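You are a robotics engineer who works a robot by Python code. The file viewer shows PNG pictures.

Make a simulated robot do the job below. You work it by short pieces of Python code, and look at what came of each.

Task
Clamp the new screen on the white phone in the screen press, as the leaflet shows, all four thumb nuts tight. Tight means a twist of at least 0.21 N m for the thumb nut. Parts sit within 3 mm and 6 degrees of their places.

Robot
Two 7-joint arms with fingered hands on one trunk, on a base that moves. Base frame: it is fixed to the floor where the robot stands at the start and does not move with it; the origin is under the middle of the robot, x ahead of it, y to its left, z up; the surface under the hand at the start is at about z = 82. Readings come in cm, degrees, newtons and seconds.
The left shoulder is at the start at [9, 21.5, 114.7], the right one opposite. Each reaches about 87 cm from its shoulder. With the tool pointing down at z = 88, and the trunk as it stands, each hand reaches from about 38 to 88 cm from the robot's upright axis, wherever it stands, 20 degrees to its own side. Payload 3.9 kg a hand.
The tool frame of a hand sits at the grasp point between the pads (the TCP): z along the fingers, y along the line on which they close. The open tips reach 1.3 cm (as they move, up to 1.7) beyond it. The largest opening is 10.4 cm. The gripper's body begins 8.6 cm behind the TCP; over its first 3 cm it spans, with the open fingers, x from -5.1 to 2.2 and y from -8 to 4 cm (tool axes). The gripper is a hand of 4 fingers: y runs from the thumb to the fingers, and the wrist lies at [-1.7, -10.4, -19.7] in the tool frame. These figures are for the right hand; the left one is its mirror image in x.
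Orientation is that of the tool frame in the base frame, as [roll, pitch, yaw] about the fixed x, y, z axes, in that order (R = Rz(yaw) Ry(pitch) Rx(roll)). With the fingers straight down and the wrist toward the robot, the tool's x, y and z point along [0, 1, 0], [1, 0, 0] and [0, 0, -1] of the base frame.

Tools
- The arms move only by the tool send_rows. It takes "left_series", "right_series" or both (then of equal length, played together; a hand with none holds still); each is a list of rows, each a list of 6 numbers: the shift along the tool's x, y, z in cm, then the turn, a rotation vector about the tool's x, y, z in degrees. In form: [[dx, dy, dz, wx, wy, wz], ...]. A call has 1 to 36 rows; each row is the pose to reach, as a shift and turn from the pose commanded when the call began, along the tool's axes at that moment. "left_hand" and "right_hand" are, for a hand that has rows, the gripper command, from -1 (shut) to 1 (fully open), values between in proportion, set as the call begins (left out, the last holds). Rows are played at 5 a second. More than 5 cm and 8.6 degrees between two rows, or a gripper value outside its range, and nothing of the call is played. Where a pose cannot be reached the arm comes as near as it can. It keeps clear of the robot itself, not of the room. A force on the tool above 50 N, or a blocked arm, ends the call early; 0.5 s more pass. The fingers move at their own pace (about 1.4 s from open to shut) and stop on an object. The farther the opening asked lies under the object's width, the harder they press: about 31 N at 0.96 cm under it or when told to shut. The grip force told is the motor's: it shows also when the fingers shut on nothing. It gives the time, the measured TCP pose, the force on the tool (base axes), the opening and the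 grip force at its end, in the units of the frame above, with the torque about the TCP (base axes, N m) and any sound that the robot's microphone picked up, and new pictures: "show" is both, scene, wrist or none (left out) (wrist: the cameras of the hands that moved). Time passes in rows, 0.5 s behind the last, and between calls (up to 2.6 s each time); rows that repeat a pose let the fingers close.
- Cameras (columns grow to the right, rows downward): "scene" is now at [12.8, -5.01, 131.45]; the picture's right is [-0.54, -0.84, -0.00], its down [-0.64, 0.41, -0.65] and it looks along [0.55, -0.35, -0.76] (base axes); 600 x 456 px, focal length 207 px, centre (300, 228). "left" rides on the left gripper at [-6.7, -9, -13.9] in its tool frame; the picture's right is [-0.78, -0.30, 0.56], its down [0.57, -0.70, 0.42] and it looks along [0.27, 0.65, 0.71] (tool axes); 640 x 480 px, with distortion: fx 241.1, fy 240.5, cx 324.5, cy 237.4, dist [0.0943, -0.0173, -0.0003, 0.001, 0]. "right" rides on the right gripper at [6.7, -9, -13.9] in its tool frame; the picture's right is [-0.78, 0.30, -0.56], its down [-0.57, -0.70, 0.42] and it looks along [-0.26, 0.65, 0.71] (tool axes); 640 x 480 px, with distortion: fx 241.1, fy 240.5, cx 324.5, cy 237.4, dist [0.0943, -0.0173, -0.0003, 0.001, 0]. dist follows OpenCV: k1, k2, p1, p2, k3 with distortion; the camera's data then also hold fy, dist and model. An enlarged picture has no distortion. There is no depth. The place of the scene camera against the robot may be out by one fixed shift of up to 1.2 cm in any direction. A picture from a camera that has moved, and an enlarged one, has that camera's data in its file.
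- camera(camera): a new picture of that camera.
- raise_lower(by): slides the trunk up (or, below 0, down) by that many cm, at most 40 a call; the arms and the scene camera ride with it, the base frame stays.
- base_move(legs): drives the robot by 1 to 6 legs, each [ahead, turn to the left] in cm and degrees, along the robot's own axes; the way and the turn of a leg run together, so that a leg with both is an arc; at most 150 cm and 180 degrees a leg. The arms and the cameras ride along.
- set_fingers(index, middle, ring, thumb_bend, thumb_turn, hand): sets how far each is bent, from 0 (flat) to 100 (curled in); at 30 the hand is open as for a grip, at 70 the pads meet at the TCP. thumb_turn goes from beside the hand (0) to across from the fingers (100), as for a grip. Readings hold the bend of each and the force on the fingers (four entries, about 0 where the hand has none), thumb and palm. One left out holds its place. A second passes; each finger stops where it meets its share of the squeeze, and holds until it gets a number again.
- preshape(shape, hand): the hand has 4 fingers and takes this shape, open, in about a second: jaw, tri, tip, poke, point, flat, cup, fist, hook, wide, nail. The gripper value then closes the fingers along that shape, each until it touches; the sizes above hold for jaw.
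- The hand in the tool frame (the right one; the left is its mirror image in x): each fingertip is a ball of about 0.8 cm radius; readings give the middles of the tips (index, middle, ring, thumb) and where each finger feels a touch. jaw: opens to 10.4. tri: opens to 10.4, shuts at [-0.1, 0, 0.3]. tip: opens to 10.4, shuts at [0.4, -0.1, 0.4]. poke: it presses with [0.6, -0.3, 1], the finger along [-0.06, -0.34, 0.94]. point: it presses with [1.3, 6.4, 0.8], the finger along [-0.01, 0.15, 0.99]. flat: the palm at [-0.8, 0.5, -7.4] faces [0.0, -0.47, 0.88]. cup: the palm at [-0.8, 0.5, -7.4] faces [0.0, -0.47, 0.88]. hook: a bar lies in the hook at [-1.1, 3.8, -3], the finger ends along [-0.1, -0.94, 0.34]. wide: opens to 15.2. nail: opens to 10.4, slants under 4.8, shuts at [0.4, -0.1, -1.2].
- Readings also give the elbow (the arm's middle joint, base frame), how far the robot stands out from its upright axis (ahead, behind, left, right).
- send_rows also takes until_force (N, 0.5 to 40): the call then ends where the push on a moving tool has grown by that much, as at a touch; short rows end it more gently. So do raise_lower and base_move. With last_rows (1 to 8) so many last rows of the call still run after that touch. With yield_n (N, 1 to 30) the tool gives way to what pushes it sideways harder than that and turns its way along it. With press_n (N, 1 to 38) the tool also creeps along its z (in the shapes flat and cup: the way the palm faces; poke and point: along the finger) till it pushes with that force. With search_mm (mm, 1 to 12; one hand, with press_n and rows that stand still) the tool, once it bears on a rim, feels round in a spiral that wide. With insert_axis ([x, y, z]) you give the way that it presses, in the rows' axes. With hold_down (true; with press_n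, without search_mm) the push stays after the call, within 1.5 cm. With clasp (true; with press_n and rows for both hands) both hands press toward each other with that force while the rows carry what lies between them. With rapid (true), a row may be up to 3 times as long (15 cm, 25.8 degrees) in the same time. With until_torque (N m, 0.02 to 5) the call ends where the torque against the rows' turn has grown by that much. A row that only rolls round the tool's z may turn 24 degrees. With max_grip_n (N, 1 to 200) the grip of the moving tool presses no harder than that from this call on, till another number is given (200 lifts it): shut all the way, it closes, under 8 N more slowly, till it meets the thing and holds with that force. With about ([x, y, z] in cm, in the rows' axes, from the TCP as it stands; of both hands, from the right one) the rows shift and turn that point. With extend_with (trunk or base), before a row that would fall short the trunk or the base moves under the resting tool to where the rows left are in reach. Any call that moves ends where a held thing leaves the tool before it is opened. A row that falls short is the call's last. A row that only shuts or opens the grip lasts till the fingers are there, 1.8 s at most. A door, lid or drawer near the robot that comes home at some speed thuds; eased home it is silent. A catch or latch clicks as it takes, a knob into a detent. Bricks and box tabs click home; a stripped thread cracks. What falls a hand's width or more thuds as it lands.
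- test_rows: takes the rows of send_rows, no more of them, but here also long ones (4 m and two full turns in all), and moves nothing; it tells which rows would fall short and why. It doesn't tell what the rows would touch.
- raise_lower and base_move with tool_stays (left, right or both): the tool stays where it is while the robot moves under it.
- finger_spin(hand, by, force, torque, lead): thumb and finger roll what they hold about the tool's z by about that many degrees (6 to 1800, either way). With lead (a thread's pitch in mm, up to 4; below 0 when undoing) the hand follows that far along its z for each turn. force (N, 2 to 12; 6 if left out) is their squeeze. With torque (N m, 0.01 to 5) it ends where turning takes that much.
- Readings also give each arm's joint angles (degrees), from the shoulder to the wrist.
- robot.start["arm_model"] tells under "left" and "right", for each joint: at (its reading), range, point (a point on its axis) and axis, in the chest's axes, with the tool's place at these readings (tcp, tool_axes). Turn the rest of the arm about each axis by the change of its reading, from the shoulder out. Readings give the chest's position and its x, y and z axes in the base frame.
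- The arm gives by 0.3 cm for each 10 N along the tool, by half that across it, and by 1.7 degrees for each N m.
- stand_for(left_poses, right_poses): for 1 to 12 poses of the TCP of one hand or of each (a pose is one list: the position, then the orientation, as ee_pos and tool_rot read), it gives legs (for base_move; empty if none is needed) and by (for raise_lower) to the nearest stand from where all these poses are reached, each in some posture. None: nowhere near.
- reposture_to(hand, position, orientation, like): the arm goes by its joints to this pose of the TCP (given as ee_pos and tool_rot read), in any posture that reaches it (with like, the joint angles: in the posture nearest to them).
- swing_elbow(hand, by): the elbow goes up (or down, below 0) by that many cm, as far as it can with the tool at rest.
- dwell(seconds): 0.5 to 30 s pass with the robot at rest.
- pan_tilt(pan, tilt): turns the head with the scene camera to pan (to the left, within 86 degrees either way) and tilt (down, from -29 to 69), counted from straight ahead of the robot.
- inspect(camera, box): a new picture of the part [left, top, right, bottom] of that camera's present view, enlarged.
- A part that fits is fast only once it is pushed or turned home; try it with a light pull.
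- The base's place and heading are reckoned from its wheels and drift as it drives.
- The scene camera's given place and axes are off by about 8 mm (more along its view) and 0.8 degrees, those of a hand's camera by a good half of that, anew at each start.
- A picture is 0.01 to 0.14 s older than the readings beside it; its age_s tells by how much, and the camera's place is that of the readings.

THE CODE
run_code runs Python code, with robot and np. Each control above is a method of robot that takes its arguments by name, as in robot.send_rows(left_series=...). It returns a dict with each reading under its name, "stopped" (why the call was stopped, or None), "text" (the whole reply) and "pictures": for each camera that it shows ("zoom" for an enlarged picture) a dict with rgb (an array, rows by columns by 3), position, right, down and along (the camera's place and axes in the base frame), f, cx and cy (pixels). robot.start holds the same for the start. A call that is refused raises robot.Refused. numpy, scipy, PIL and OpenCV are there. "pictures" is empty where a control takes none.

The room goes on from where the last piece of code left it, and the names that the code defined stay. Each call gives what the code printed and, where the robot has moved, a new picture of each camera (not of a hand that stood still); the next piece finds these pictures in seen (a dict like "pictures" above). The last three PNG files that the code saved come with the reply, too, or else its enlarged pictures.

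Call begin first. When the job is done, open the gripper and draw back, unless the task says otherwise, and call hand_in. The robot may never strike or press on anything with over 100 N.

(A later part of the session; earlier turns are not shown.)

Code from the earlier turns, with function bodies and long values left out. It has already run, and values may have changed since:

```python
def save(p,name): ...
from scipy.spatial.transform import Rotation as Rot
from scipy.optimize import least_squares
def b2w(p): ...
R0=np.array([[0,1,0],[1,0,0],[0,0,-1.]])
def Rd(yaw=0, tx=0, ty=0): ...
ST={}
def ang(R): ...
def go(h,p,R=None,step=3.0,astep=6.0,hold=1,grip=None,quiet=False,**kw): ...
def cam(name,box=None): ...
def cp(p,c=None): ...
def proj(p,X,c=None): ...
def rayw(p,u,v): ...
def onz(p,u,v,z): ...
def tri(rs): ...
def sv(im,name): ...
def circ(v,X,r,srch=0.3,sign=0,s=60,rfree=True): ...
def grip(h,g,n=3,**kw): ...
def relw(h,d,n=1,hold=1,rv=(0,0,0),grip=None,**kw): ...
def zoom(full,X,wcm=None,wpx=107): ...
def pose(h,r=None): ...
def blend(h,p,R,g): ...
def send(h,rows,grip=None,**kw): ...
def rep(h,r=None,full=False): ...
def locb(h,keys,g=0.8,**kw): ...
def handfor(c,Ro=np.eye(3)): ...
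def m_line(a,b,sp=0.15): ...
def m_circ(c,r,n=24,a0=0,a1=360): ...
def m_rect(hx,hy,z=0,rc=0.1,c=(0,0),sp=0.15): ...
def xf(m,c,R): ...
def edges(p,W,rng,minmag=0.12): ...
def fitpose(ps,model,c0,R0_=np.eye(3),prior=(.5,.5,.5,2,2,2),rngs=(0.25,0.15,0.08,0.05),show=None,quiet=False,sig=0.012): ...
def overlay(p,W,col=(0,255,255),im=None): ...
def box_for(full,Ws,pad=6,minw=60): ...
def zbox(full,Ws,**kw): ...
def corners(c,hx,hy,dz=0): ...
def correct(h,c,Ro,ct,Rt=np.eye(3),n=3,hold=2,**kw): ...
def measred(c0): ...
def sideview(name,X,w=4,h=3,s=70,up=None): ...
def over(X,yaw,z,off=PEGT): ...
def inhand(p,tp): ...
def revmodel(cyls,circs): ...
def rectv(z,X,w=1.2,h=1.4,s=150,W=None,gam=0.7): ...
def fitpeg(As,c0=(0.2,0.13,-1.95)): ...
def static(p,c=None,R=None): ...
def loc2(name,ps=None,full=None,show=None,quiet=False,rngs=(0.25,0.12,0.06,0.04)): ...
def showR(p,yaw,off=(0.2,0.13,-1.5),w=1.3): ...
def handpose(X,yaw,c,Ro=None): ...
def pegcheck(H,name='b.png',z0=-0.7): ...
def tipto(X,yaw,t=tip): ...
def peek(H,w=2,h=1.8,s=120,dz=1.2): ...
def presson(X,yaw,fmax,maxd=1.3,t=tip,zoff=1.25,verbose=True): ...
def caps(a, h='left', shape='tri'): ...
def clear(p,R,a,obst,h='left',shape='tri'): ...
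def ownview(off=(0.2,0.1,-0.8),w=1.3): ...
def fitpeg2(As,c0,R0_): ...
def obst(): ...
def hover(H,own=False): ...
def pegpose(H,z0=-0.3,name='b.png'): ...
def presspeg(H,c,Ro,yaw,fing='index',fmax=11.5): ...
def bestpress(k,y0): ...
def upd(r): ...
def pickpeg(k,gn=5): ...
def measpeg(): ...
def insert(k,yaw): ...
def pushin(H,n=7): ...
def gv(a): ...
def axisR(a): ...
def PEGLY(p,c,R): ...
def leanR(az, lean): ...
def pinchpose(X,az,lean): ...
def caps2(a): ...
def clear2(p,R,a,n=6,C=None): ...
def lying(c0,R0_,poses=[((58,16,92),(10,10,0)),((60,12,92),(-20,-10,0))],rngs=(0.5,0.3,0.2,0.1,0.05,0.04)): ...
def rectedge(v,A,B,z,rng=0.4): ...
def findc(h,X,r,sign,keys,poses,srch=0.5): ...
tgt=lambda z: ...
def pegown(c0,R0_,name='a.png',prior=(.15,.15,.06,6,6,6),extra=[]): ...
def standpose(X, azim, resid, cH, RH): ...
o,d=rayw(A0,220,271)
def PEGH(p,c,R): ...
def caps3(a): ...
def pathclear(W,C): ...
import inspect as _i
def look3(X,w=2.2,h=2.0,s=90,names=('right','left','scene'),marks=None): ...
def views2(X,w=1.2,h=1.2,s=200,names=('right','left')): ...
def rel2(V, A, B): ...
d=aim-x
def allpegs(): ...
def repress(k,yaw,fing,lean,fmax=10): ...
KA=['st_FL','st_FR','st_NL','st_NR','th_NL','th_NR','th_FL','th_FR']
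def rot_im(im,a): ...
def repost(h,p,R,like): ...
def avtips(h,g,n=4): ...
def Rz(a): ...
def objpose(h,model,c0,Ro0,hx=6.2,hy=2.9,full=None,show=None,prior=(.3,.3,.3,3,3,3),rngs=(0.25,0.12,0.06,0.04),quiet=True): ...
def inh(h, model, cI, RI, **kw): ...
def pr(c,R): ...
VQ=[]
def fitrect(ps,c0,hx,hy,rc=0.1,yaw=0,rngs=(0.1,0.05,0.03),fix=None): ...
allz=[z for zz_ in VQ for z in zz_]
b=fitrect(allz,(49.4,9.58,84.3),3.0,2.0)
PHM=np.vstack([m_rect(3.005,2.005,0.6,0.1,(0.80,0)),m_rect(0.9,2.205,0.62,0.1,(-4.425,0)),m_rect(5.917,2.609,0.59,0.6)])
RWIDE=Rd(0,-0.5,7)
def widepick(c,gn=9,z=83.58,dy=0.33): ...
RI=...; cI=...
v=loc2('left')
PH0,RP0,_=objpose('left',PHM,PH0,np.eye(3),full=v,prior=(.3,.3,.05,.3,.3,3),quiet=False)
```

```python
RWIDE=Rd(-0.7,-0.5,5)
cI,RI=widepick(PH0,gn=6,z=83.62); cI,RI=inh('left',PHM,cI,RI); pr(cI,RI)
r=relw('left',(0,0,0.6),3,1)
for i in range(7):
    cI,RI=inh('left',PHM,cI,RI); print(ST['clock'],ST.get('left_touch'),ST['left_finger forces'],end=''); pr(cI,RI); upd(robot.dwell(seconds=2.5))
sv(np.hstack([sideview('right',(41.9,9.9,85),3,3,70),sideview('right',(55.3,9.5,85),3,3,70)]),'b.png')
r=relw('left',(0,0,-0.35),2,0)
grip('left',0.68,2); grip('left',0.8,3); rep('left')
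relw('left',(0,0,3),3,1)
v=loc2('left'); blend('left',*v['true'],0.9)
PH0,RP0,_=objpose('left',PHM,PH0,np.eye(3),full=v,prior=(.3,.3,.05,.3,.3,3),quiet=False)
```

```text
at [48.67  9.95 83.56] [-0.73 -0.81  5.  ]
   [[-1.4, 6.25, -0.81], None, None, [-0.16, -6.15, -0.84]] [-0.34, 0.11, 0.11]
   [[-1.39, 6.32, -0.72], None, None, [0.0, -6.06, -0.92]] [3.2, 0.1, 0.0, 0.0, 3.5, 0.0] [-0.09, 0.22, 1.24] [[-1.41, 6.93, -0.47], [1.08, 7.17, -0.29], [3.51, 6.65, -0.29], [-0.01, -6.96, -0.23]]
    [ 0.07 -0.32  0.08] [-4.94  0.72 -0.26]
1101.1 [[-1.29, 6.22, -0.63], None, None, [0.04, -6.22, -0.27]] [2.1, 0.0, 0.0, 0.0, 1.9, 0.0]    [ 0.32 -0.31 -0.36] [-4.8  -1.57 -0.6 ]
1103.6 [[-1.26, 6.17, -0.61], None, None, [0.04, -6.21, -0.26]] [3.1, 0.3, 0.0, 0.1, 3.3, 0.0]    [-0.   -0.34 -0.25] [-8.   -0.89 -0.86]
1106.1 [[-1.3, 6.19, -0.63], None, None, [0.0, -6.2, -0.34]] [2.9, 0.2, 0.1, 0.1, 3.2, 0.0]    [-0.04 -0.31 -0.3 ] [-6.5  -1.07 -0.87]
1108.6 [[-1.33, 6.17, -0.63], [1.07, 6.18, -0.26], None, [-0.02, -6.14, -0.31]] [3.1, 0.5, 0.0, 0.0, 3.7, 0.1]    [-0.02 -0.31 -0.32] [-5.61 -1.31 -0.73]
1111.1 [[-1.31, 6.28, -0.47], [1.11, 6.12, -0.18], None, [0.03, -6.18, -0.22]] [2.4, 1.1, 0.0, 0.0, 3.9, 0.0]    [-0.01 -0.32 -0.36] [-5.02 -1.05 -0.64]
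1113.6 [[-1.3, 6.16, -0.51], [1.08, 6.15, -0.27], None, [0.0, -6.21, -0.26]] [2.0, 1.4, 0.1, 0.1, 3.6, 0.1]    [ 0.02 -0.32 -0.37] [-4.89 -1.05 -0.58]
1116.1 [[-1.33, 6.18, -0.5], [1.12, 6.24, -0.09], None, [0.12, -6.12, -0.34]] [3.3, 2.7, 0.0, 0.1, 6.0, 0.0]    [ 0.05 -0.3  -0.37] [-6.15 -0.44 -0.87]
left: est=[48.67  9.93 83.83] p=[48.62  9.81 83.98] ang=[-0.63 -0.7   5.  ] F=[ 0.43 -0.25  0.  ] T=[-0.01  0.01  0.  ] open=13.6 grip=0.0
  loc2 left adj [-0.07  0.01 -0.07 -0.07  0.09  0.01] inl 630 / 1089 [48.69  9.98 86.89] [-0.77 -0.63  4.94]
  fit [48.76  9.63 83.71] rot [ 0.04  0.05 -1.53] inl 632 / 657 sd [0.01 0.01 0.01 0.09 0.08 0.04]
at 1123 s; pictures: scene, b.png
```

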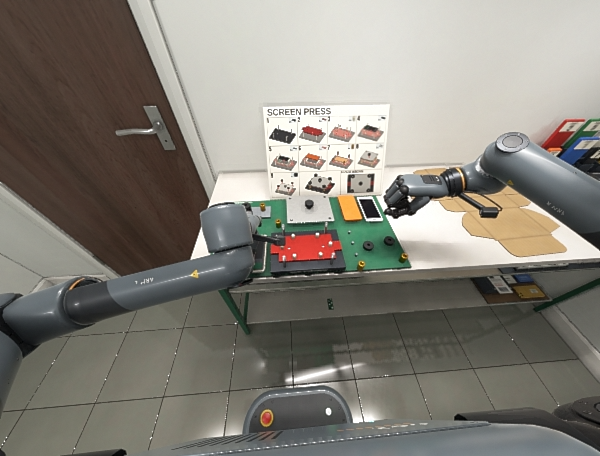

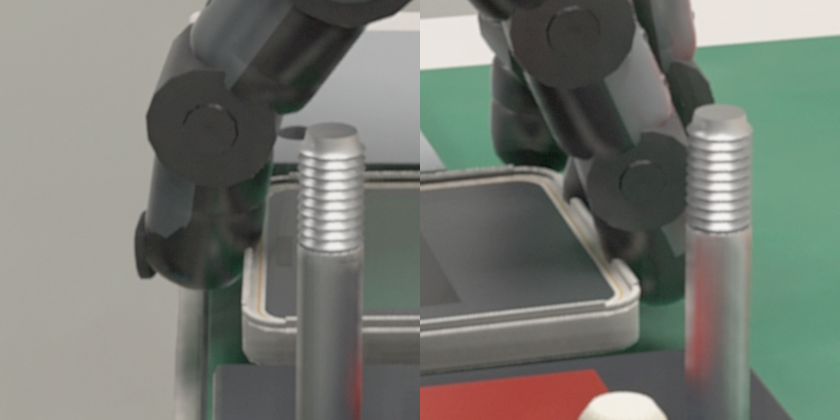

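```python
def hp(X,yaw,cI,RI):
    A=Rz(yaw)@RI.T; return np.array(X,float)-A@cI,A@R0
def rows_to(h,poses):
    p,R=pose(h); return [[float(x) for x in np.r_[R.T@(q-p),Rot.from_matrix(R.T@Q).as_rotvec(degrees=True)]] for q,Q in poses]
KN=np.array([65.93,-7.18,87.12])
def carry(cI,RI,X0,y0,X1,y1,zc=90.4,n=17):
    P=[]
    for s in(0.12,0.35,0.62,0.85): P.append(hp(np.r_[X0[:2],X0[2]+s*(zc-X0[2])],y0,cI,RI))
    for i in range(1,n+1):
        t=i/n; s=0.5*t+0.5*(0.5-0.5*np.cos(np.pi*t)); z=zc if i<n-3 else zc+(X1[2]-zc)*(i-(n-4))/6
        P.append(hp(np.r_[X0[:2]+s*(X1[:2]-X0[:2]),z],y0+s*(y1-y0),cI,RI))
    P+=[hp(X1+[0,0,0.2],y1,cI,RI),hp(X1,y1,cI,RI)]
    return P
yw=float(Rot.from_matrix(RP0).as_rotvec(degrees=True)[2]); RWIDE=Rd(yw,-0.5,5)
P=carry(np.array([0,-.3,-.1]),Rot.from_euler('x',-3,degrees=True).as_matrix(),PH0+[0,0,.6],yw,KN+[0,0,0.9],-90)
rows=rows_to('left',P); print(len(rows),robot.test_rows(left_series=rows)['text'].split('\n')[0])
Q=[(P[i+1][0]-P[i][0],Rot.from_matrix(P[i][1].T@P[i+1][1]).magnitude()*57.3) for i in range(len(P)-1)]; print(max(np.linalg.norm(q[0]) for q in Q),max(q[1] for q in Q)); print([p[0].round(1) for p in P])
```

```text
23 every row is in reach
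1.8497224995056702 6.683854698216516
[array([48.8,  9.9, 85.2]), array([48.8,  9.9, 86.6]), array([48.8,  9.9, 88.2]), array([48.8,  9.9, 89.6]), array([49.4,  9.4, 90.5]), array([50.1,  8.6, 90.5]), array([51. ,  7.8, 90.5]), array([52. ,  6.8, 90.5]), array([53.1,  5.8, 90.5]), array([54.3,  4.6, 90.5]), array([55.6,  3.4, 90.5]), array([56.9,  2.1, 90.5]), array([58.2,  0.8, 90.5]), array([59.5, -0.5, 90.5]), array([60.8, -1.7, 90.5]), array([62. , -2.9, 90.5]), array([63.1, -4. , 90.5]), array([64.1, -5. , 90.1]), array([64.9, -5.9, 89.7]), array([65.6, -6.6, 89.3]), array([66.2, -7.2, 88.9]), array([66.2, -7.2, 88.3]), array([66.2, -7.2, 88.1])]
at 1123 s; pictures: scene
```

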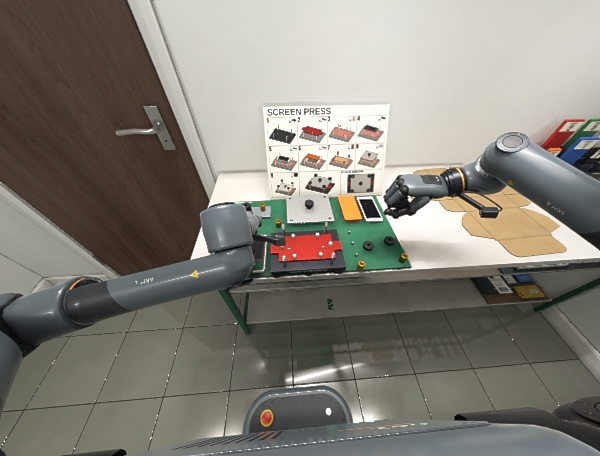

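```python
P=carry(np.array([0,-.3,-.1]),Rot.from_euler('x',-3,degrees=True).as_matrix(),PH0+[0,0,3.6],yw,KN+[0,0,0.9],-90,zc=90.9)
r=send('left',rows_to('left',P)); rep('left',r,True)
v=locb('left',KA); v2=loc2('left')
print(circ(zoom(v,KN),KN,1.42,0.3)[:3] if zoom(v,KN) is not None else None)
```

```text
left: est=[66.23 -7.14 88.08] p=[66.25 -7.08 88.  ] ang=[-89.79   0.2    3.  ] F=[-0.3  0.2 -0.7] T=[ 0.01  0.   -0.03] open=13.6 grip=0.0
   q=[73.2, 18.8, -51.6, 57.8, 90.0, -69.3, -47.0] elbow=[ 37.35  22.44 106.72] chestz=112.09
   ff=[0.0, 0.1, 0.0, 0.1, 0.0, 0.0] bend=[20.0, 21.0, 19.0, 0.0, 96.0] tips=[[-1.5, 7.52, -0.77], [1.11, 7.61, -0.68], [3.6, 7.57, -0.99], [-0.04, -7.77, -0.82]]
  loc left [66.19 -7.07 88.13] [-89.79   0.19   2.94] adj [-0.17  0.03 -0.01  0.01  0.1   0.05]
  loc2 left adj [-0.19  0.   -0.01  0.03  0.1  -0.  ] inl 424 / 623 [66.17 -7.1  88.13] [-89.83   0.21   2.94]
(array([65.83, -7.05, 87.12]), np.float64(1.4447961823857498), np.float64(1.6822001058190228))
at 1128 s; pictures: scene, left, 3265_zoom.png, 3266_zoom.png, 3267_zoom.png
```

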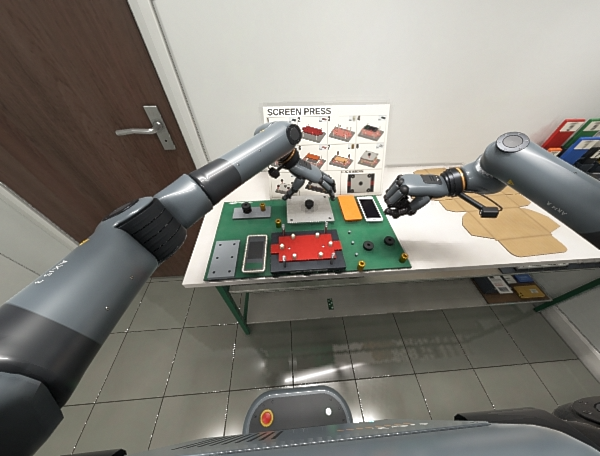

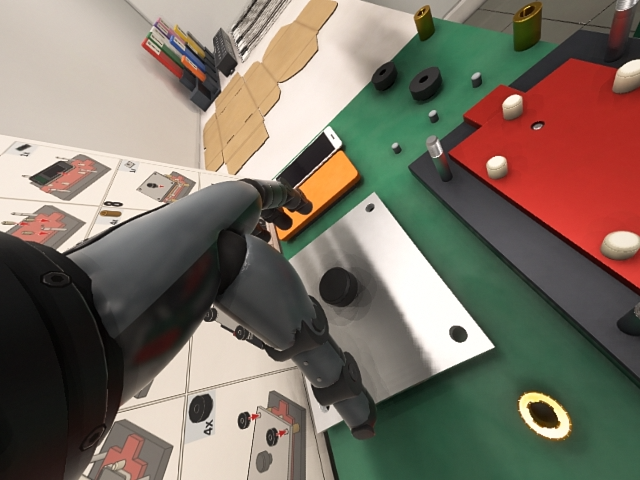

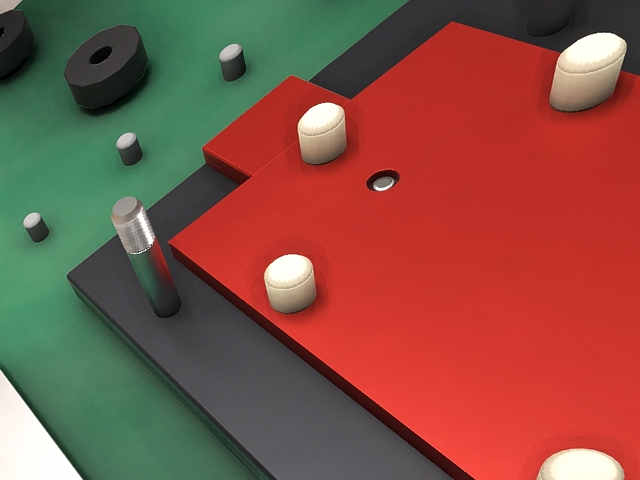

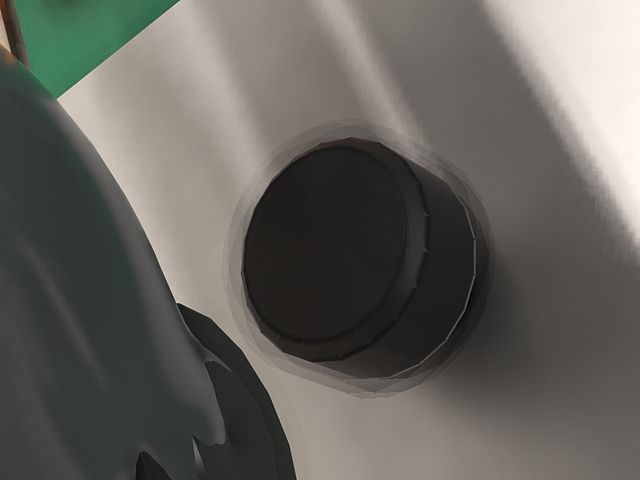

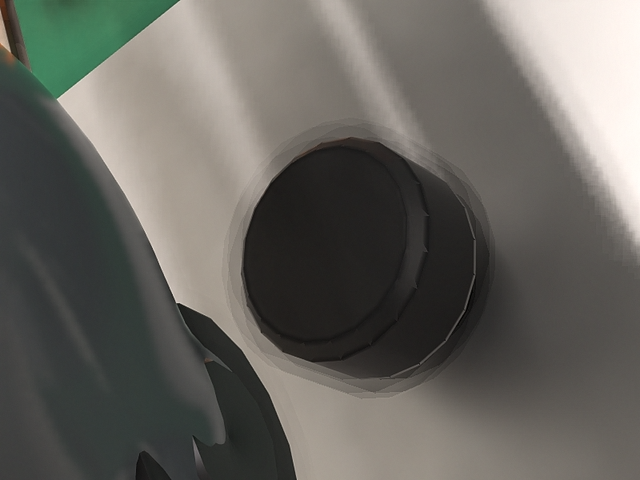

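```python
KN=np.array([65.90,-7.17,87.12])
go('left',pose('left')[0]+[0,0,4],None,quiet=True); go('left',(49,10,92),RWIDE,quiet=True)
def widepick2(c,gn=11,z=83.6,dy=0.33):
    P=np.array([c[0],c[1]+dy,z])
    go('left',P+[0,0,4],RWIDE,quiet=True,step=2,grip=0.8)
    v=loc2('left',quiet=True); blend('left',*v['true'],0.9)
    go('left',P+[0,0,1.0],RWIDE,quiet=True,step=0.6,until_force=3)
    v=loc2('left',quiet=True); blend('left',*v['true'],0.9)
    r=go('left',P,RWIDE,step=0.2,until_force=2.5,quiet=True)
    v=loc2('left',quiet=True); print('  at',v['true'][0],ang(v['true'][1])); blend('left',*v['true'],0.9)
    r=grip('left',0.7,3,max_grip_n=gn)
    r=grip('left',0.48,5,max_grip_n=gn); print('  ',ST['clock'],ST.get('left_touch'),ST['left_finger forces'],ST['left_mean force'],ST['left_fingertips'])
    p,R=pose('left'); A=R@R0.T; return A.T@(c-p),A.T@RP0
cI,RI=widepick2(PH0); cI,RI=inh('left',PHM,cI,RI); pr(cI,RI)
r=relw('left',(0,0,0.7),3,0); cI,RI=inh('left',PHM,cI,RI); pr(cI,RI)
T=ST.get('left_touch'); ff=ST['left_finger forces']; tp=ST['left_fingertips']; print(T,ff,tp)
ok=T is not None and all(T[i] is not None for i in(0,1,3)) and ff[4]>7 and min(ff[0],ff[1])>1.5 and cI[2]>-0.22 and T[3][2]<-0.5 and T[0][2]<tp[0][2]-0.1
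print('ok',ok)
if ok:
    p,R=pose('left'); X0=p+R@R0.T@cI
    r=send('left',rows_to('left',carry(cI,RI,X0,yw,KN+[0,0,0.9],-90,zc=90.9))); print(ST['clock'],r['stopped'],ST.get('left_touch'),ST['left_finger forces'])
    v=loc2('left'); blend('left',*v['true'],0.9); cI,RI=inh('left',PHM,cI,RI); pr(cI,RI)
    r=go('left',*hp(KN+[0,0,0.25],-90,cI,RI),step=0.4,hold=0,quiet=True)
    r=relw('left',(0,0,-0.6),6,0,until_force=1.2); print(ST['clock'],r['stopped'],b2w(ST['left_ft_force']))
    v=loc2('left'); p,R=v['true']; A=R@R0.T; c,Ro,_=objpose('left',PHM,p+A@cI,A@RI,full=v); pr(c,Ro)
    if np.linalg.norm((c-KN)[:2])<0.5 and c[2]<87.35:
        grip('left',0.66,3); grip('left',0.8,3); rep('left')
        v=loc2('left'); c,Ro,_=objpose('left',PHM,c,Ro,full=v); pr(c,Ro)
else:
    relw('left',(0,0,-0.45),2,0); grip('left',0.68,2); grip('left',0.8,3); relw('left',(0,0,3),3,1)
save(cam('left'),'a.png')
```

```text
at [48.8   9.93 83.57] [-1.63 -0.6   5.13]
   1140.0 [[-1.45, 6.32, -0.83], [1.04, 6.26, -0.34], None, [-0.11, -6.19, -0.79]] [5.9, 1.2, 0.0, 0.0, 7.7, 0.1] [-0.38, 0.11, 2.1] [[-1.36, 6.87, -0.41], [1.11, 7.01, -0.3], [3.54, 6.53, -0.34], [0.04, -6.89, -0.29]]
    [ 0.1  -0.26  0.02] [-5.14  0.37 -0.42]
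    [ 0.07 -0.3  -0.33] [-5.04 -2.32 -0.27]
[[-1.42, 6.3, -0.67], [1.08, 6.31, -0.25], None, [-0.06, -6.17, -0.03]] [4.7, 1.5, 0.0, 0.1, 5.9, 0.0] [[-1.28, 6.83, -0.25], [1.05, 6.97, -0.3], [3.54, 6.53, -0.34], [-0.05, -6.72, -0.29]]
ok False
at 1145 s; pictures: scene, left, a.png
```

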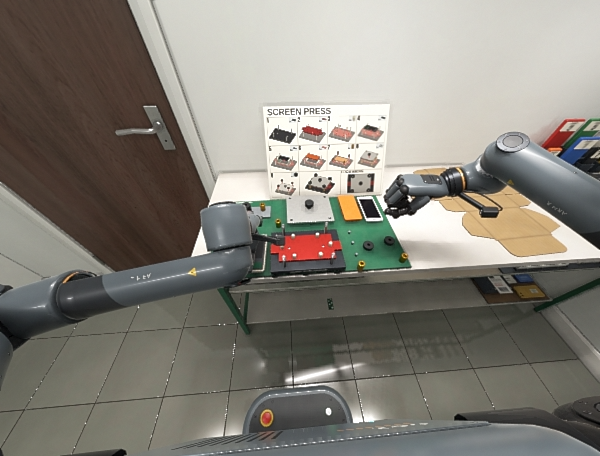

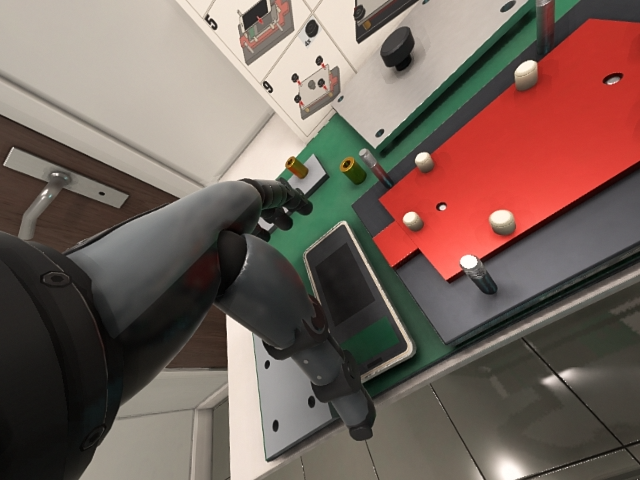

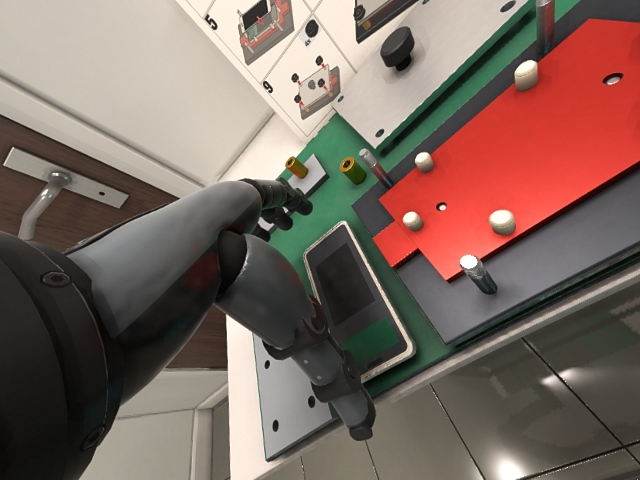

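```python
v=loc2('left',quiet=True); blend('left',*v['true'],0.9)
PH0,RP0,_=objpose('left',PHM,PH0,RP0,full=v,prior=(.3,.3,.05,.3,.3,3),quiet=False)
yw=float(Rot.from_matrix(RP0).as_rotvec(degrees=True)[2]); RWIDE=Rd(yw,-0.5,4.5)
def widepick3(c,gn=14,z=83.62,dy=0.33):
    P=np.array([c[0],c[1]+dy,z])
    go('left',P+[0,0,3],RWIDE,quiet=True,step=2,grip=0.8)
    v=loc2('left',quiet=True); blend('left',*v['true'],0.9)
    go('left',P+[0,0,1.0],RWIDE,quiet=True,step=0.6,until_force=3)
    v=loc2('left',quiet=True); blend('left',*v['true'],0.9)
    r=go('left',P,RWIDE,step=0.2,until_force=2.5,quiet=True)
    v=loc2('left',quiet=True); print('  at',v['true'][0],ang(v['true'][1])); blend('left',*v['true'],0.9)
    r=grip('left',0.68,4,max_grip_n=gn)
    r=grip('left',0.45,5,max_grip_n=gn)
    for i in range(4):
        ff=ST['left_finger forces']; print('  ',ST['clock'],ST.get('left_touch'),ff,ST['left_mean force'],ST['left_fingertips'])
        if ff[4]>10 and ff[1]>2.5: break
        grip('left',None,2)
    p,R=pose('left'); A=R@R0.T; return A.T@(c-p),A.T@RP0
cI,RI=widepick3(PH0); cI,RI=inh('left',PHM,cI,RI); pr(cI,RI)
r=relw('left',(0,0,0.7),6,0); cI,RI=inh('left',PHM,cI,RI); pr(cI,RI)
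T=ST.get('left_touch'); ff=ST['left_finger forces']; tp=ST['left_fingertips']; print(T,ff,tp)
ok=T is not None and all(T[i] is not None for i in(0,1,3)) and ff[4]>8 and min(ff[0],ff[1])>2 and cI[2]>-0.24 and T[3][2]<-0.55 and T[0][2]<tp[0][2]-0.1
print('ok',ok)
def finish_carry():
    global cI,RI
    p,R=pose('left'); X0=p+R@R0.T@cI
    r=send('left',rows_to('left',carry(cI,RI,X0,yw,KN+[0,0,0.9],-90,zc=90.9))); print(ST['clock'],r['stopped'],ST.get('left_touch'),ST['left_finger forces'])
    v=loc2('left'); blend('left',*v['true'],0.9); cI,RI=inh('left',PHM,cI,RI); pr(cI,RI)
    r=go('left',*hp(KN+[0,0,0.25],-90,cI,RI),step=0.4,hold=0,quiet=True)
    r=relw('left',(0,0,-0.6),6,0,until_force=1.2); print(ST['clock'],r['stopped'],b2w(ST['left_ft_force']))
    v=loc2('left'); p,R=v['true']; A=R@R0.T; c,Ro,_=objpose('left',PHM,p+A@cI,A@RI,full=v); pr(c,Ro)
    if np.linalg.norm((c-KN)[:2])<0.5 and c[2]<87.35:
        grip('left',0.66,3); grip('left',0.8,3); rep('left')
        v=loc2('left'); c,Ro,_=objpose('left',PHM,c,Ro,full=v); pr(c,Ro)
    return c,Ro
if ok: cK,RK=finish_carry()
else:
    relw('left',(0,0,-0.45),2,0); grip('left',0.68,2); grip('left',0.8,3); relw('left',(0,0,3),3,1)
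save(cam('left'),'a.png')
```

```text
fit [48.83  9.65 83.7 ] rot [ 0.01 -0.02 -2.15] inl 622 / 640 sd [0.01 0.01 0.01 0.09 0.08 0.04]
  at [48.82  9.99 83.61] [-2.14 -0.39  4.77]
   1152.1 [[-1.38, 6.33, -0.68], [1.09, 6.33, -0.33], None, [-0.01, -6.12, -0.75]] [7.3, 2.4, 0.0, 0.0, 10.3, 0.0] [-0.28, 0.05, 2.05] [[-1.31, 6.87, -0.34], [1.16, 6.99, -0.34], [3.44, 6.68, -0.21], [0.11, -6.84, -0.34]]
   1152.6 [[-1.41, 6.28, -0.73], [1.08, 6.31, -0.3], None, [0.05, -6.13, -0.78]] [7.3, 2.4, 0.0, 0.0, 10.2, 0.0] [-0.51, -0.28, 2.61] [[-1.31, 6.87, -0.34], [1.16, 6.99, -0.34], [3.44, 6.68, -0.21], [0.11, -6.84, -0.34]]
   1153.1 [[-1.45, 6.34, -0.79], [1.05, 6.3, -0.34], None, [-0.11, -6.1, -0.84]] [7.7, 2.6, 0.0, 0.1, 10.7, 0.0] [-0.63, 0.21, 2.2] [[-1.31, 6.87, -0.34], [1.04, 6.95, -0.33], [3.44, 6.68, -0.21], [-0.01, -6.79, -0.32]]
    [ 0.1  -0.32  0.06] [-4.68  0.46 -0.34]
    [ 0.09 -0.28  0.03] [-2.16  0.89 -0.38]
[[-1.27, 6.26, -0.71], [1.09, 6.31, -0.28], None, [-0.07, -6.16, -0.79]] [7.0, 3.5, 0.0, 0.2, 10.4, 0.1] [[-1.39, 6.95, -0.29], [1.04, 6.95, -0.33], [3.44, 6.68, -0.21], [-0.01, -6.79, -0.32]]
ok True
1159.6 None [[-1.27, 6.13, -0.52], [1.1, 6.32, -0.2], None, [-0.06, -6.21, -0.65]] [6.6, 3.7, 0.1, 0.0, 10.2, 0.1]
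  loc2 left adj [-0.07 -0.07  0.04  0.06  0.06  0.09] inl 432 / 622 [66.15 -7.03 88.1 ] [-89.57  -0.77   2.22]
    [ 0.02 -0.27 -0.14] [-3.12  0.19 -0.49]
1162.1 stopped in row 5 (left hand): the force on the tool changed by as much as was asked; the commanded pose now lies on the row's line, as far along as the tool got [0.01 0.76 0.  ]
  loc2 left adj [-0.09  0.03  0.12  0.06  0.08  0.03] inl 419 / 610 [66.1  -7.23 87.23] [-89.56  -0.33   3.09]
    [65.83 -7.26 87.11] [ -0.27  -0.18 -90.07]
left: est=[66.16 -7.16 87.18] p=[66.22 -7.24 87.16] ang=[-89.41  -0.4    3.2 ] F=[0.51 0.32 0.5 ] T=[ 0.03 -0.02  0.02] open=13.66 grip=0.1
  loc2 left adj [-0.09  0.04  0.13  0.06  0.09  0.02] inl 422 / 609 [66.1  -7.23 87.21] [-89.56  -0.36   3.07]
    [65.85 -7.37 87.09] [ -0.1   -0.07 -90.3 ]
at 1165 s; pictures: scene, left, a.png
```

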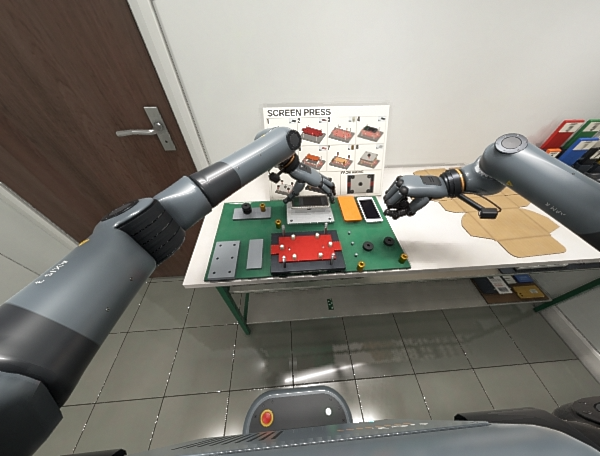

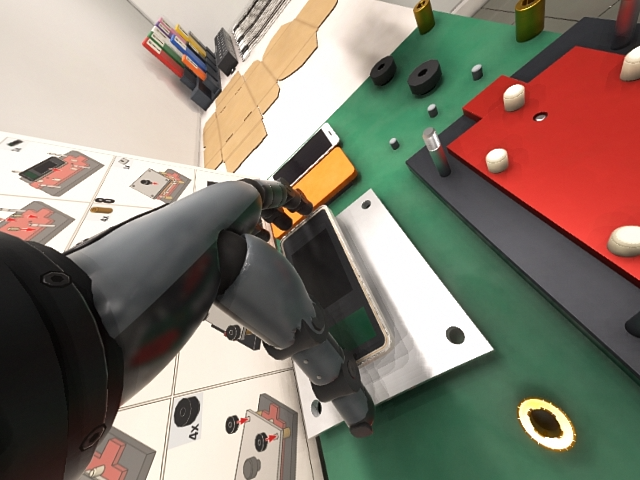

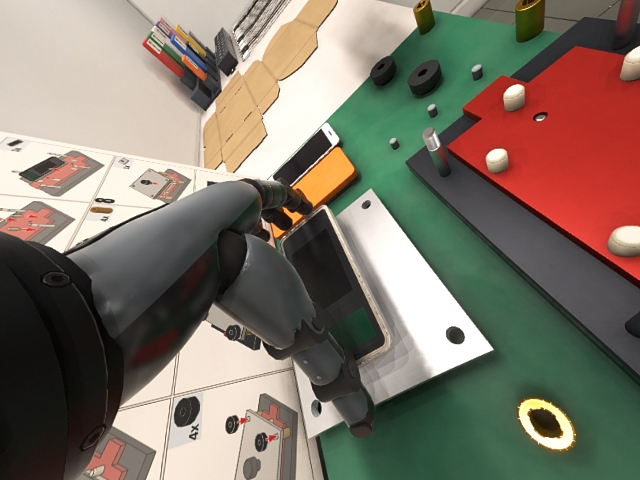

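```python
relw('left',(0,0,1.5),4,0,until_force=1.5); relw('left',(-1,0,5),3,1)
sc=cam('scene')
b=onz(sc,(270,196),82.7) if True else None; print('leaflet bottom-left',b)
o=cp(sc)[0]; d=rayw(sc,(263,106)); print(o,d)
```

```text
Traceback (most recent call last):
  File "code158", line 3, in <module>
    b=onz(sc,(270,196),82.7) if True else None; print('leaflet bottom-left',b)
      ~~~^^^^^^^^^^^^^^^^^^^
TypeError: onz() missing 1 required positional argument: 'z'
at 1167 s; pictures: scene, left
```

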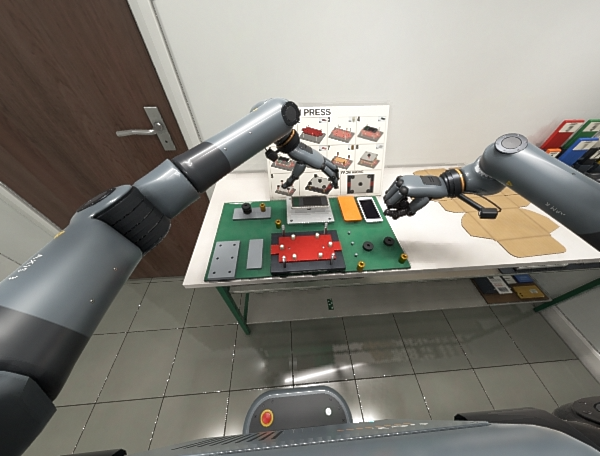

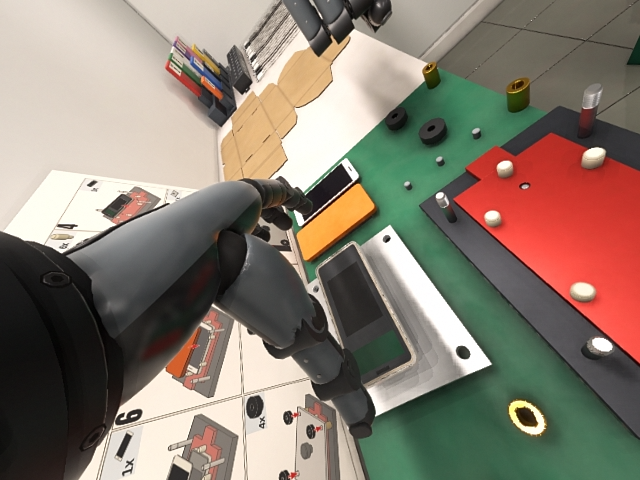

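```python
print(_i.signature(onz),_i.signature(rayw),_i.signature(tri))
vl=cam('left')
def ray(v,u,w):
    r=rayw(v,u,w); return r
print(ray(sc,389,105),ray(vl,52,170))
def tri2(obs):
    A=np.zeros((3,3)); b=np.zeros(3)
    for v,u,w in obs:
        r=rayw(v,u,w); o,d=(r if isinstance(r,tuple) else (cp(v)[0],r)); d=d/np.linalg.norm(d); M=np.eye(3)-np.outer(d,d); A+=M; b+=M@o
    return np.linalg.solve(A,b)
print('top right',tri2([(sc,389,105),(vl,52,170)]),'bottom right',onz(sc,380,196,82.7),'bottom left',onz(sc,271,198,82.7))
```

```text
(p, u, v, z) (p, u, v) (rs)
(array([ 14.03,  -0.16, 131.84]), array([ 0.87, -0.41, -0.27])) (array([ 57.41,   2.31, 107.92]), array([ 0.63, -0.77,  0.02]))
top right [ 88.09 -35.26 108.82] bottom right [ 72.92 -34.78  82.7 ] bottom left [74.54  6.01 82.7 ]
at 1167 s; pictures: none, as the robot has not moved
```

```python
grip('left',0.0,2); r=upd(robot.preshape(shape='tri',hand='left'))
go('left',(64,-7.3,94),Rd(0),quiet=True,grip=0.3)
for g in(0.1,0.35): grip('left',g,5); print(g,ST['left_opening'],ST['left_fingertips'])
go('left',(65.85,-7.4,90.5),Rd(0),quiet=True,step=1.5)
v=locb('left',KA); v=loc2('left'); blend('left',*v['true'],0.5)
cK,RK,_=objpose('left',PHM,cK,RK,full=v,prior=(.3,.3,.05,1,1,3),quiet=False,show='a.png'); rep('left',None,True)
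```

```text
0.1 5.75 [[-1.01, 3.63, 0.41], [1.13, 3.62, 0.37], [2.96, -0.65, -5.41], [0.06, -3.72, 0.33]]
0.35 7.09 [[-1.03, 4.33, 0.38], [1.05, 4.19, 0.42], [2.96, -0.65, -5.41], [0.03, -4.22, 0.27]]
  loc left [65.92 -7.43 90.49] [-0.19 -0.12 -0.16] adj [ 0.05  0.02  0.01  0.02 -0.01  0.02]
Traceback (most recent call last):
  File "code160", line 5, in <module>
    v=locb('left',KA); v=loc2('left'); blend('left',*v['true'],0.5)
                         ~~~~^^^^^^^^
  File "code46", line 28, in loc2
    a=least_squares(f,a).x
      ~~~~~~~~~~~~~^^^^^
  File "code46", line 25, in f
    setv(a); e=np.concatenate([((proj(p,m[E_[0],:3])-E_[1])*E_[2]).sum(1)/E_[3] for p,m,E_ in zip(ps,ms,E) if E_ is not None])
               ~~~~~~~~~~~~~~^^^^^^^^^^^^^^^^^^^^^^^^^^^^^^^^^^^^^^^^^^^^^^^^^^^^^^^^^^^^^^^^^^^^^^^^^^^^^^^^^^^^^^^^^^^^^^^^^
ValueError: need at least one array to concatenate
at 1178 s; pictures: scene, left, 3375_zoom.png, 3376_zoom.png, 3377_zoom.png
```

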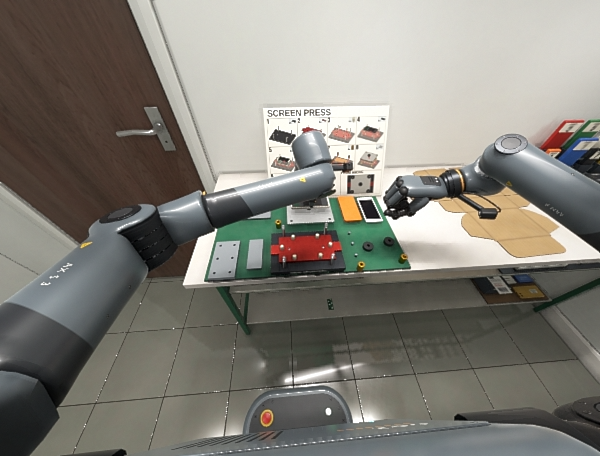

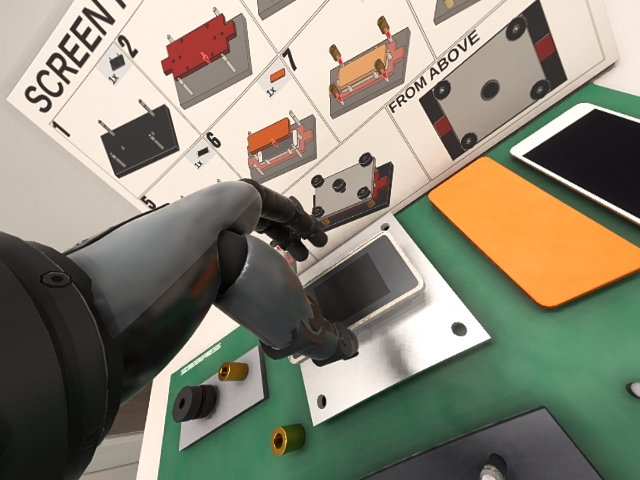

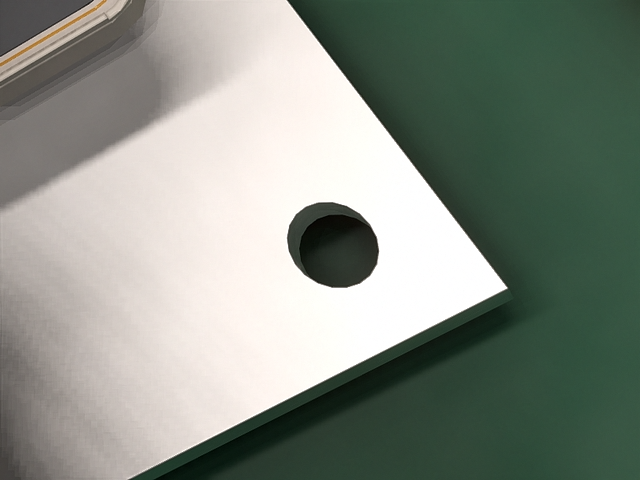

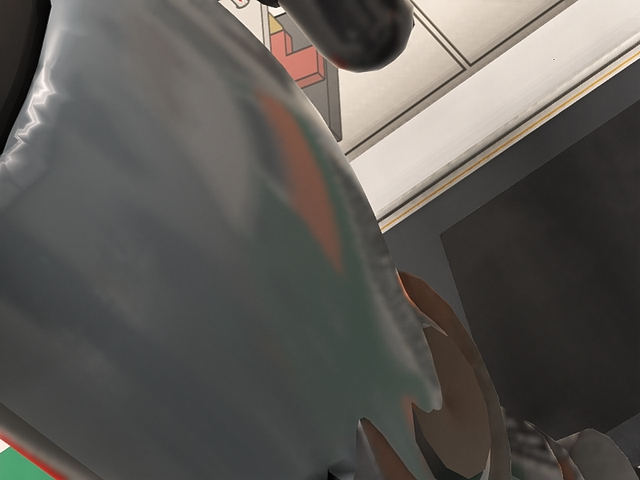

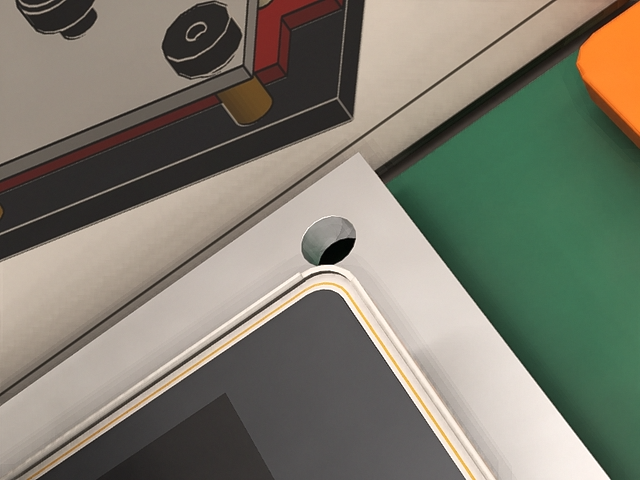

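```python
KB=['th_NL','th_NR','th_FR','sp2','st_FR']
v=locb('left',KB); cK,RK,_=objpose('left',PHM,cK,RK,full=v,prior=(.3,.3,.05,1,1,3),quiet=False)
yk=float(Rot.from_matrix(RK).as_rotvec(degrees=True)[2])+90
P=np.r_[cK[0],cK[1]-0.05,87.87]
go('left',P+[0,0,0.9],Rd(yk),step=0.5,quiet=True,until_force=1.2); v=locb('left',KB,g=0.9)
go('left',P,Rd(yk),step=0.25,quiet=True,until_force=1.2); v=locb('left',KB,g=0.9)
c,Ro,_=objpose('left',PHM,cK,RK,full=v,prior=(.3,.3,.05,1,1,3),quiet=False)
sv(np.hstack([sideview('right',(x_,-7.4,87.8),2.5,2.5,90) for x_ in(62.5,69.2)]),'b.png')
```

```text
loc left [65.93 -7.43 90.47] [-0.2  -0.13 -0.18] adj [ 0.05  0.03 -0.01 -0.   -0.02  0.01]
  fit [65.89 -7.28 87.04] rot [  0.38  -0.06 -90.18] inl 499 / 558 sd [0.01 0.01 0.02 0.14 0.12 0.08]
  loc left [65.82 -7.29 88.76] [-0.22 -0.15 -0.21] adj [ 0.02  0.01 -0.05 -0.02 -0.    0.  ]
  loc left [65.92 -7.35 87.94] [-0.18  0.11  0.14] adj [ 0.08 -0.05 -0.03 -0.02 -0.01 -0.04]
  fit [65.92 -7.27 87.  ] rot [  0.42  -0.54 -90.31] inl 445 / 476 sd [0.01 0.01 0.02 0.15 0.12 0.09]
at 1181 s; pictures: scene, left, b.png
```

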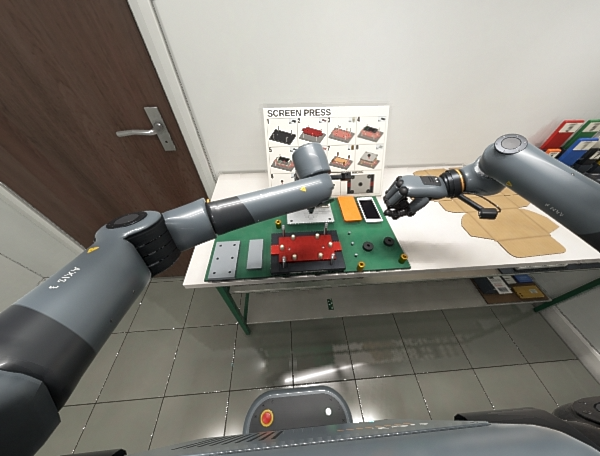

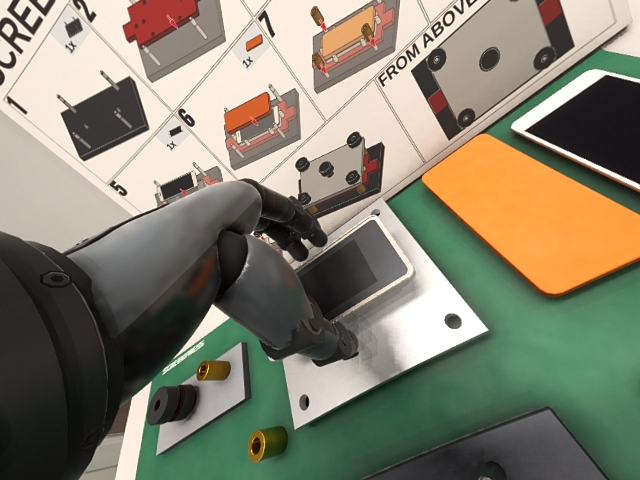

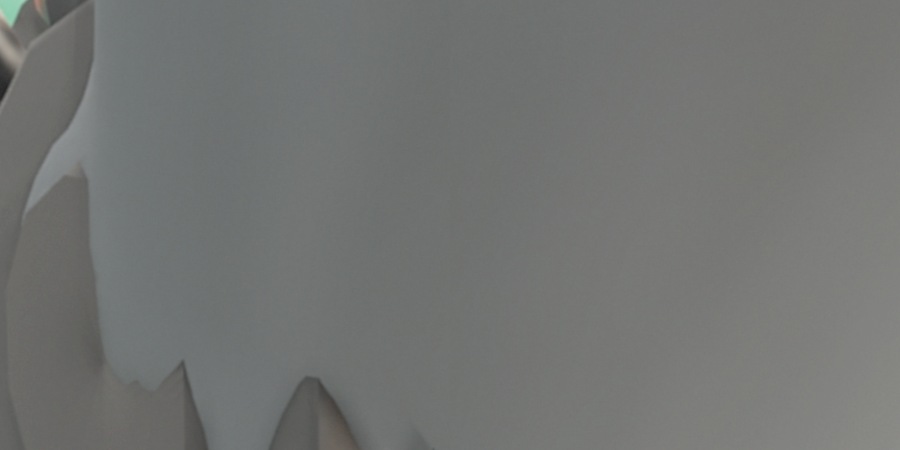

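```python
go('left',(65.92,-7.32,87.77),Rd(-0.25),quiet=True)
grip('left',0.2,3,max_grip_n=14); r=grip('left',-1,8,max_grip_n=14); rep('left',r,True)
p,R=pose('left'); A=R@R0.T; cI,RI=A.T@(c-p),A.T@Ro; pr(cI,RI); cI,RI=inh('left',PHM,cI,RI); pr(cI,RI)
r=relw('left',(0,0,0.5),5,1)
for i in range(5):
    cI,RI=inh('left',PHM,cI,RI,show='a.png'); print(ST['clock'],ST.get('left_touch'),ST['left_finger forces'],end=''); pr(cI,Rz(90)@RI); upd(robot.dwell(seconds=2.5))
```

```text
left: est=[65.91 -7.32 87.77] p=[65.88 -7.35 87.77] ang=[-0.2  0.2  0.1] F=[-0.34  0.29  0.4 ] T=[-0.01  0.02 -0.02] open=5.16 grip=14.0
   q=[69.8, 21.0, -67.9, 80.7, 36.6, -78.0, 74.0] elbow=[ 36.66  23.88 104.89] chestz=112.53
   ff=[7.0, 6.3, 0.1, 0.0, 13.1, 0.0] bend=[50.0, 50.0, 100.0, 51.0, 100.0] tips=[[-0.94, 3.26, 0.41], [1.11, 3.41, 0.36], [2.99, -0.5, -6.42], [0.01, -3.6, 0.34]]
   left_mean force: [0.1, 0.03, 0.21] | left_touch: [[-1.0, 2.78, 0.4], [1.15, 2.79, 0.38], -, [-0.02, -3.03, 0.3]] | right_mean force: [-0.21, -0.12, -0.14]
    [ 0.01  0.05 -0.77] [  0.43  -0.55 -90.06]
    [-0.1   0.03 -0.7 ] [  0.37   0.18 -90.23]
1185.9 [[-1.0, 2.78, 0.31], [1.13, 2.81, 0.37], None, [0.0, -2.95, 0.4]] [6.9, 6.3, 0.0, 0.0, 13.2, 0.1]    [-0.1   0.03 -0.7 ] [ 0.11  0.67 -0.29]
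1188.4 [[-0.92, 2.78, 0.3], [1.17, 2.8, 0.43], None, [-0.14, -3.0, 0.3]] [7.3, 6.2, 0.1, 0.0, 13.6, 0.0]    [-0.11 -0.01 -0.69] [0.11 0.83 0.51]
1190.9 [[-1.01, 2.83, 0.38], [1.02, 2.75, 0.36], None, [0.05, -3.07, 0.33]] [7.1, 6.3, 0.0, 0.0, 13.3, 0.0]    [-0.14 -0.01 -0.64] [-0.31  1.    0.62]
1193.4 [[-1.12, 2.83, 0.42], [1.13, 2.71, 0.43], None, [-0.02, -3.06, 0.33]] [6.9, 6.4, 0.0, 0.0, 13.4, 0.1]    [-0.12  0.01 -0.69] [0.12 0.92 0.22]
1195.9 [[-0.98, 2.82, 0.46], [1.08, 2.71, 0.35], None, [0.05, -3.02, 0.29]] [7.1, 6.4, 0.0, 0.0, 13.4, 0.0]    [-0.13  0.01 -0.67] [0.03 0.93 0.22]
at 1198 s; pictures: scene, left, a.png
```

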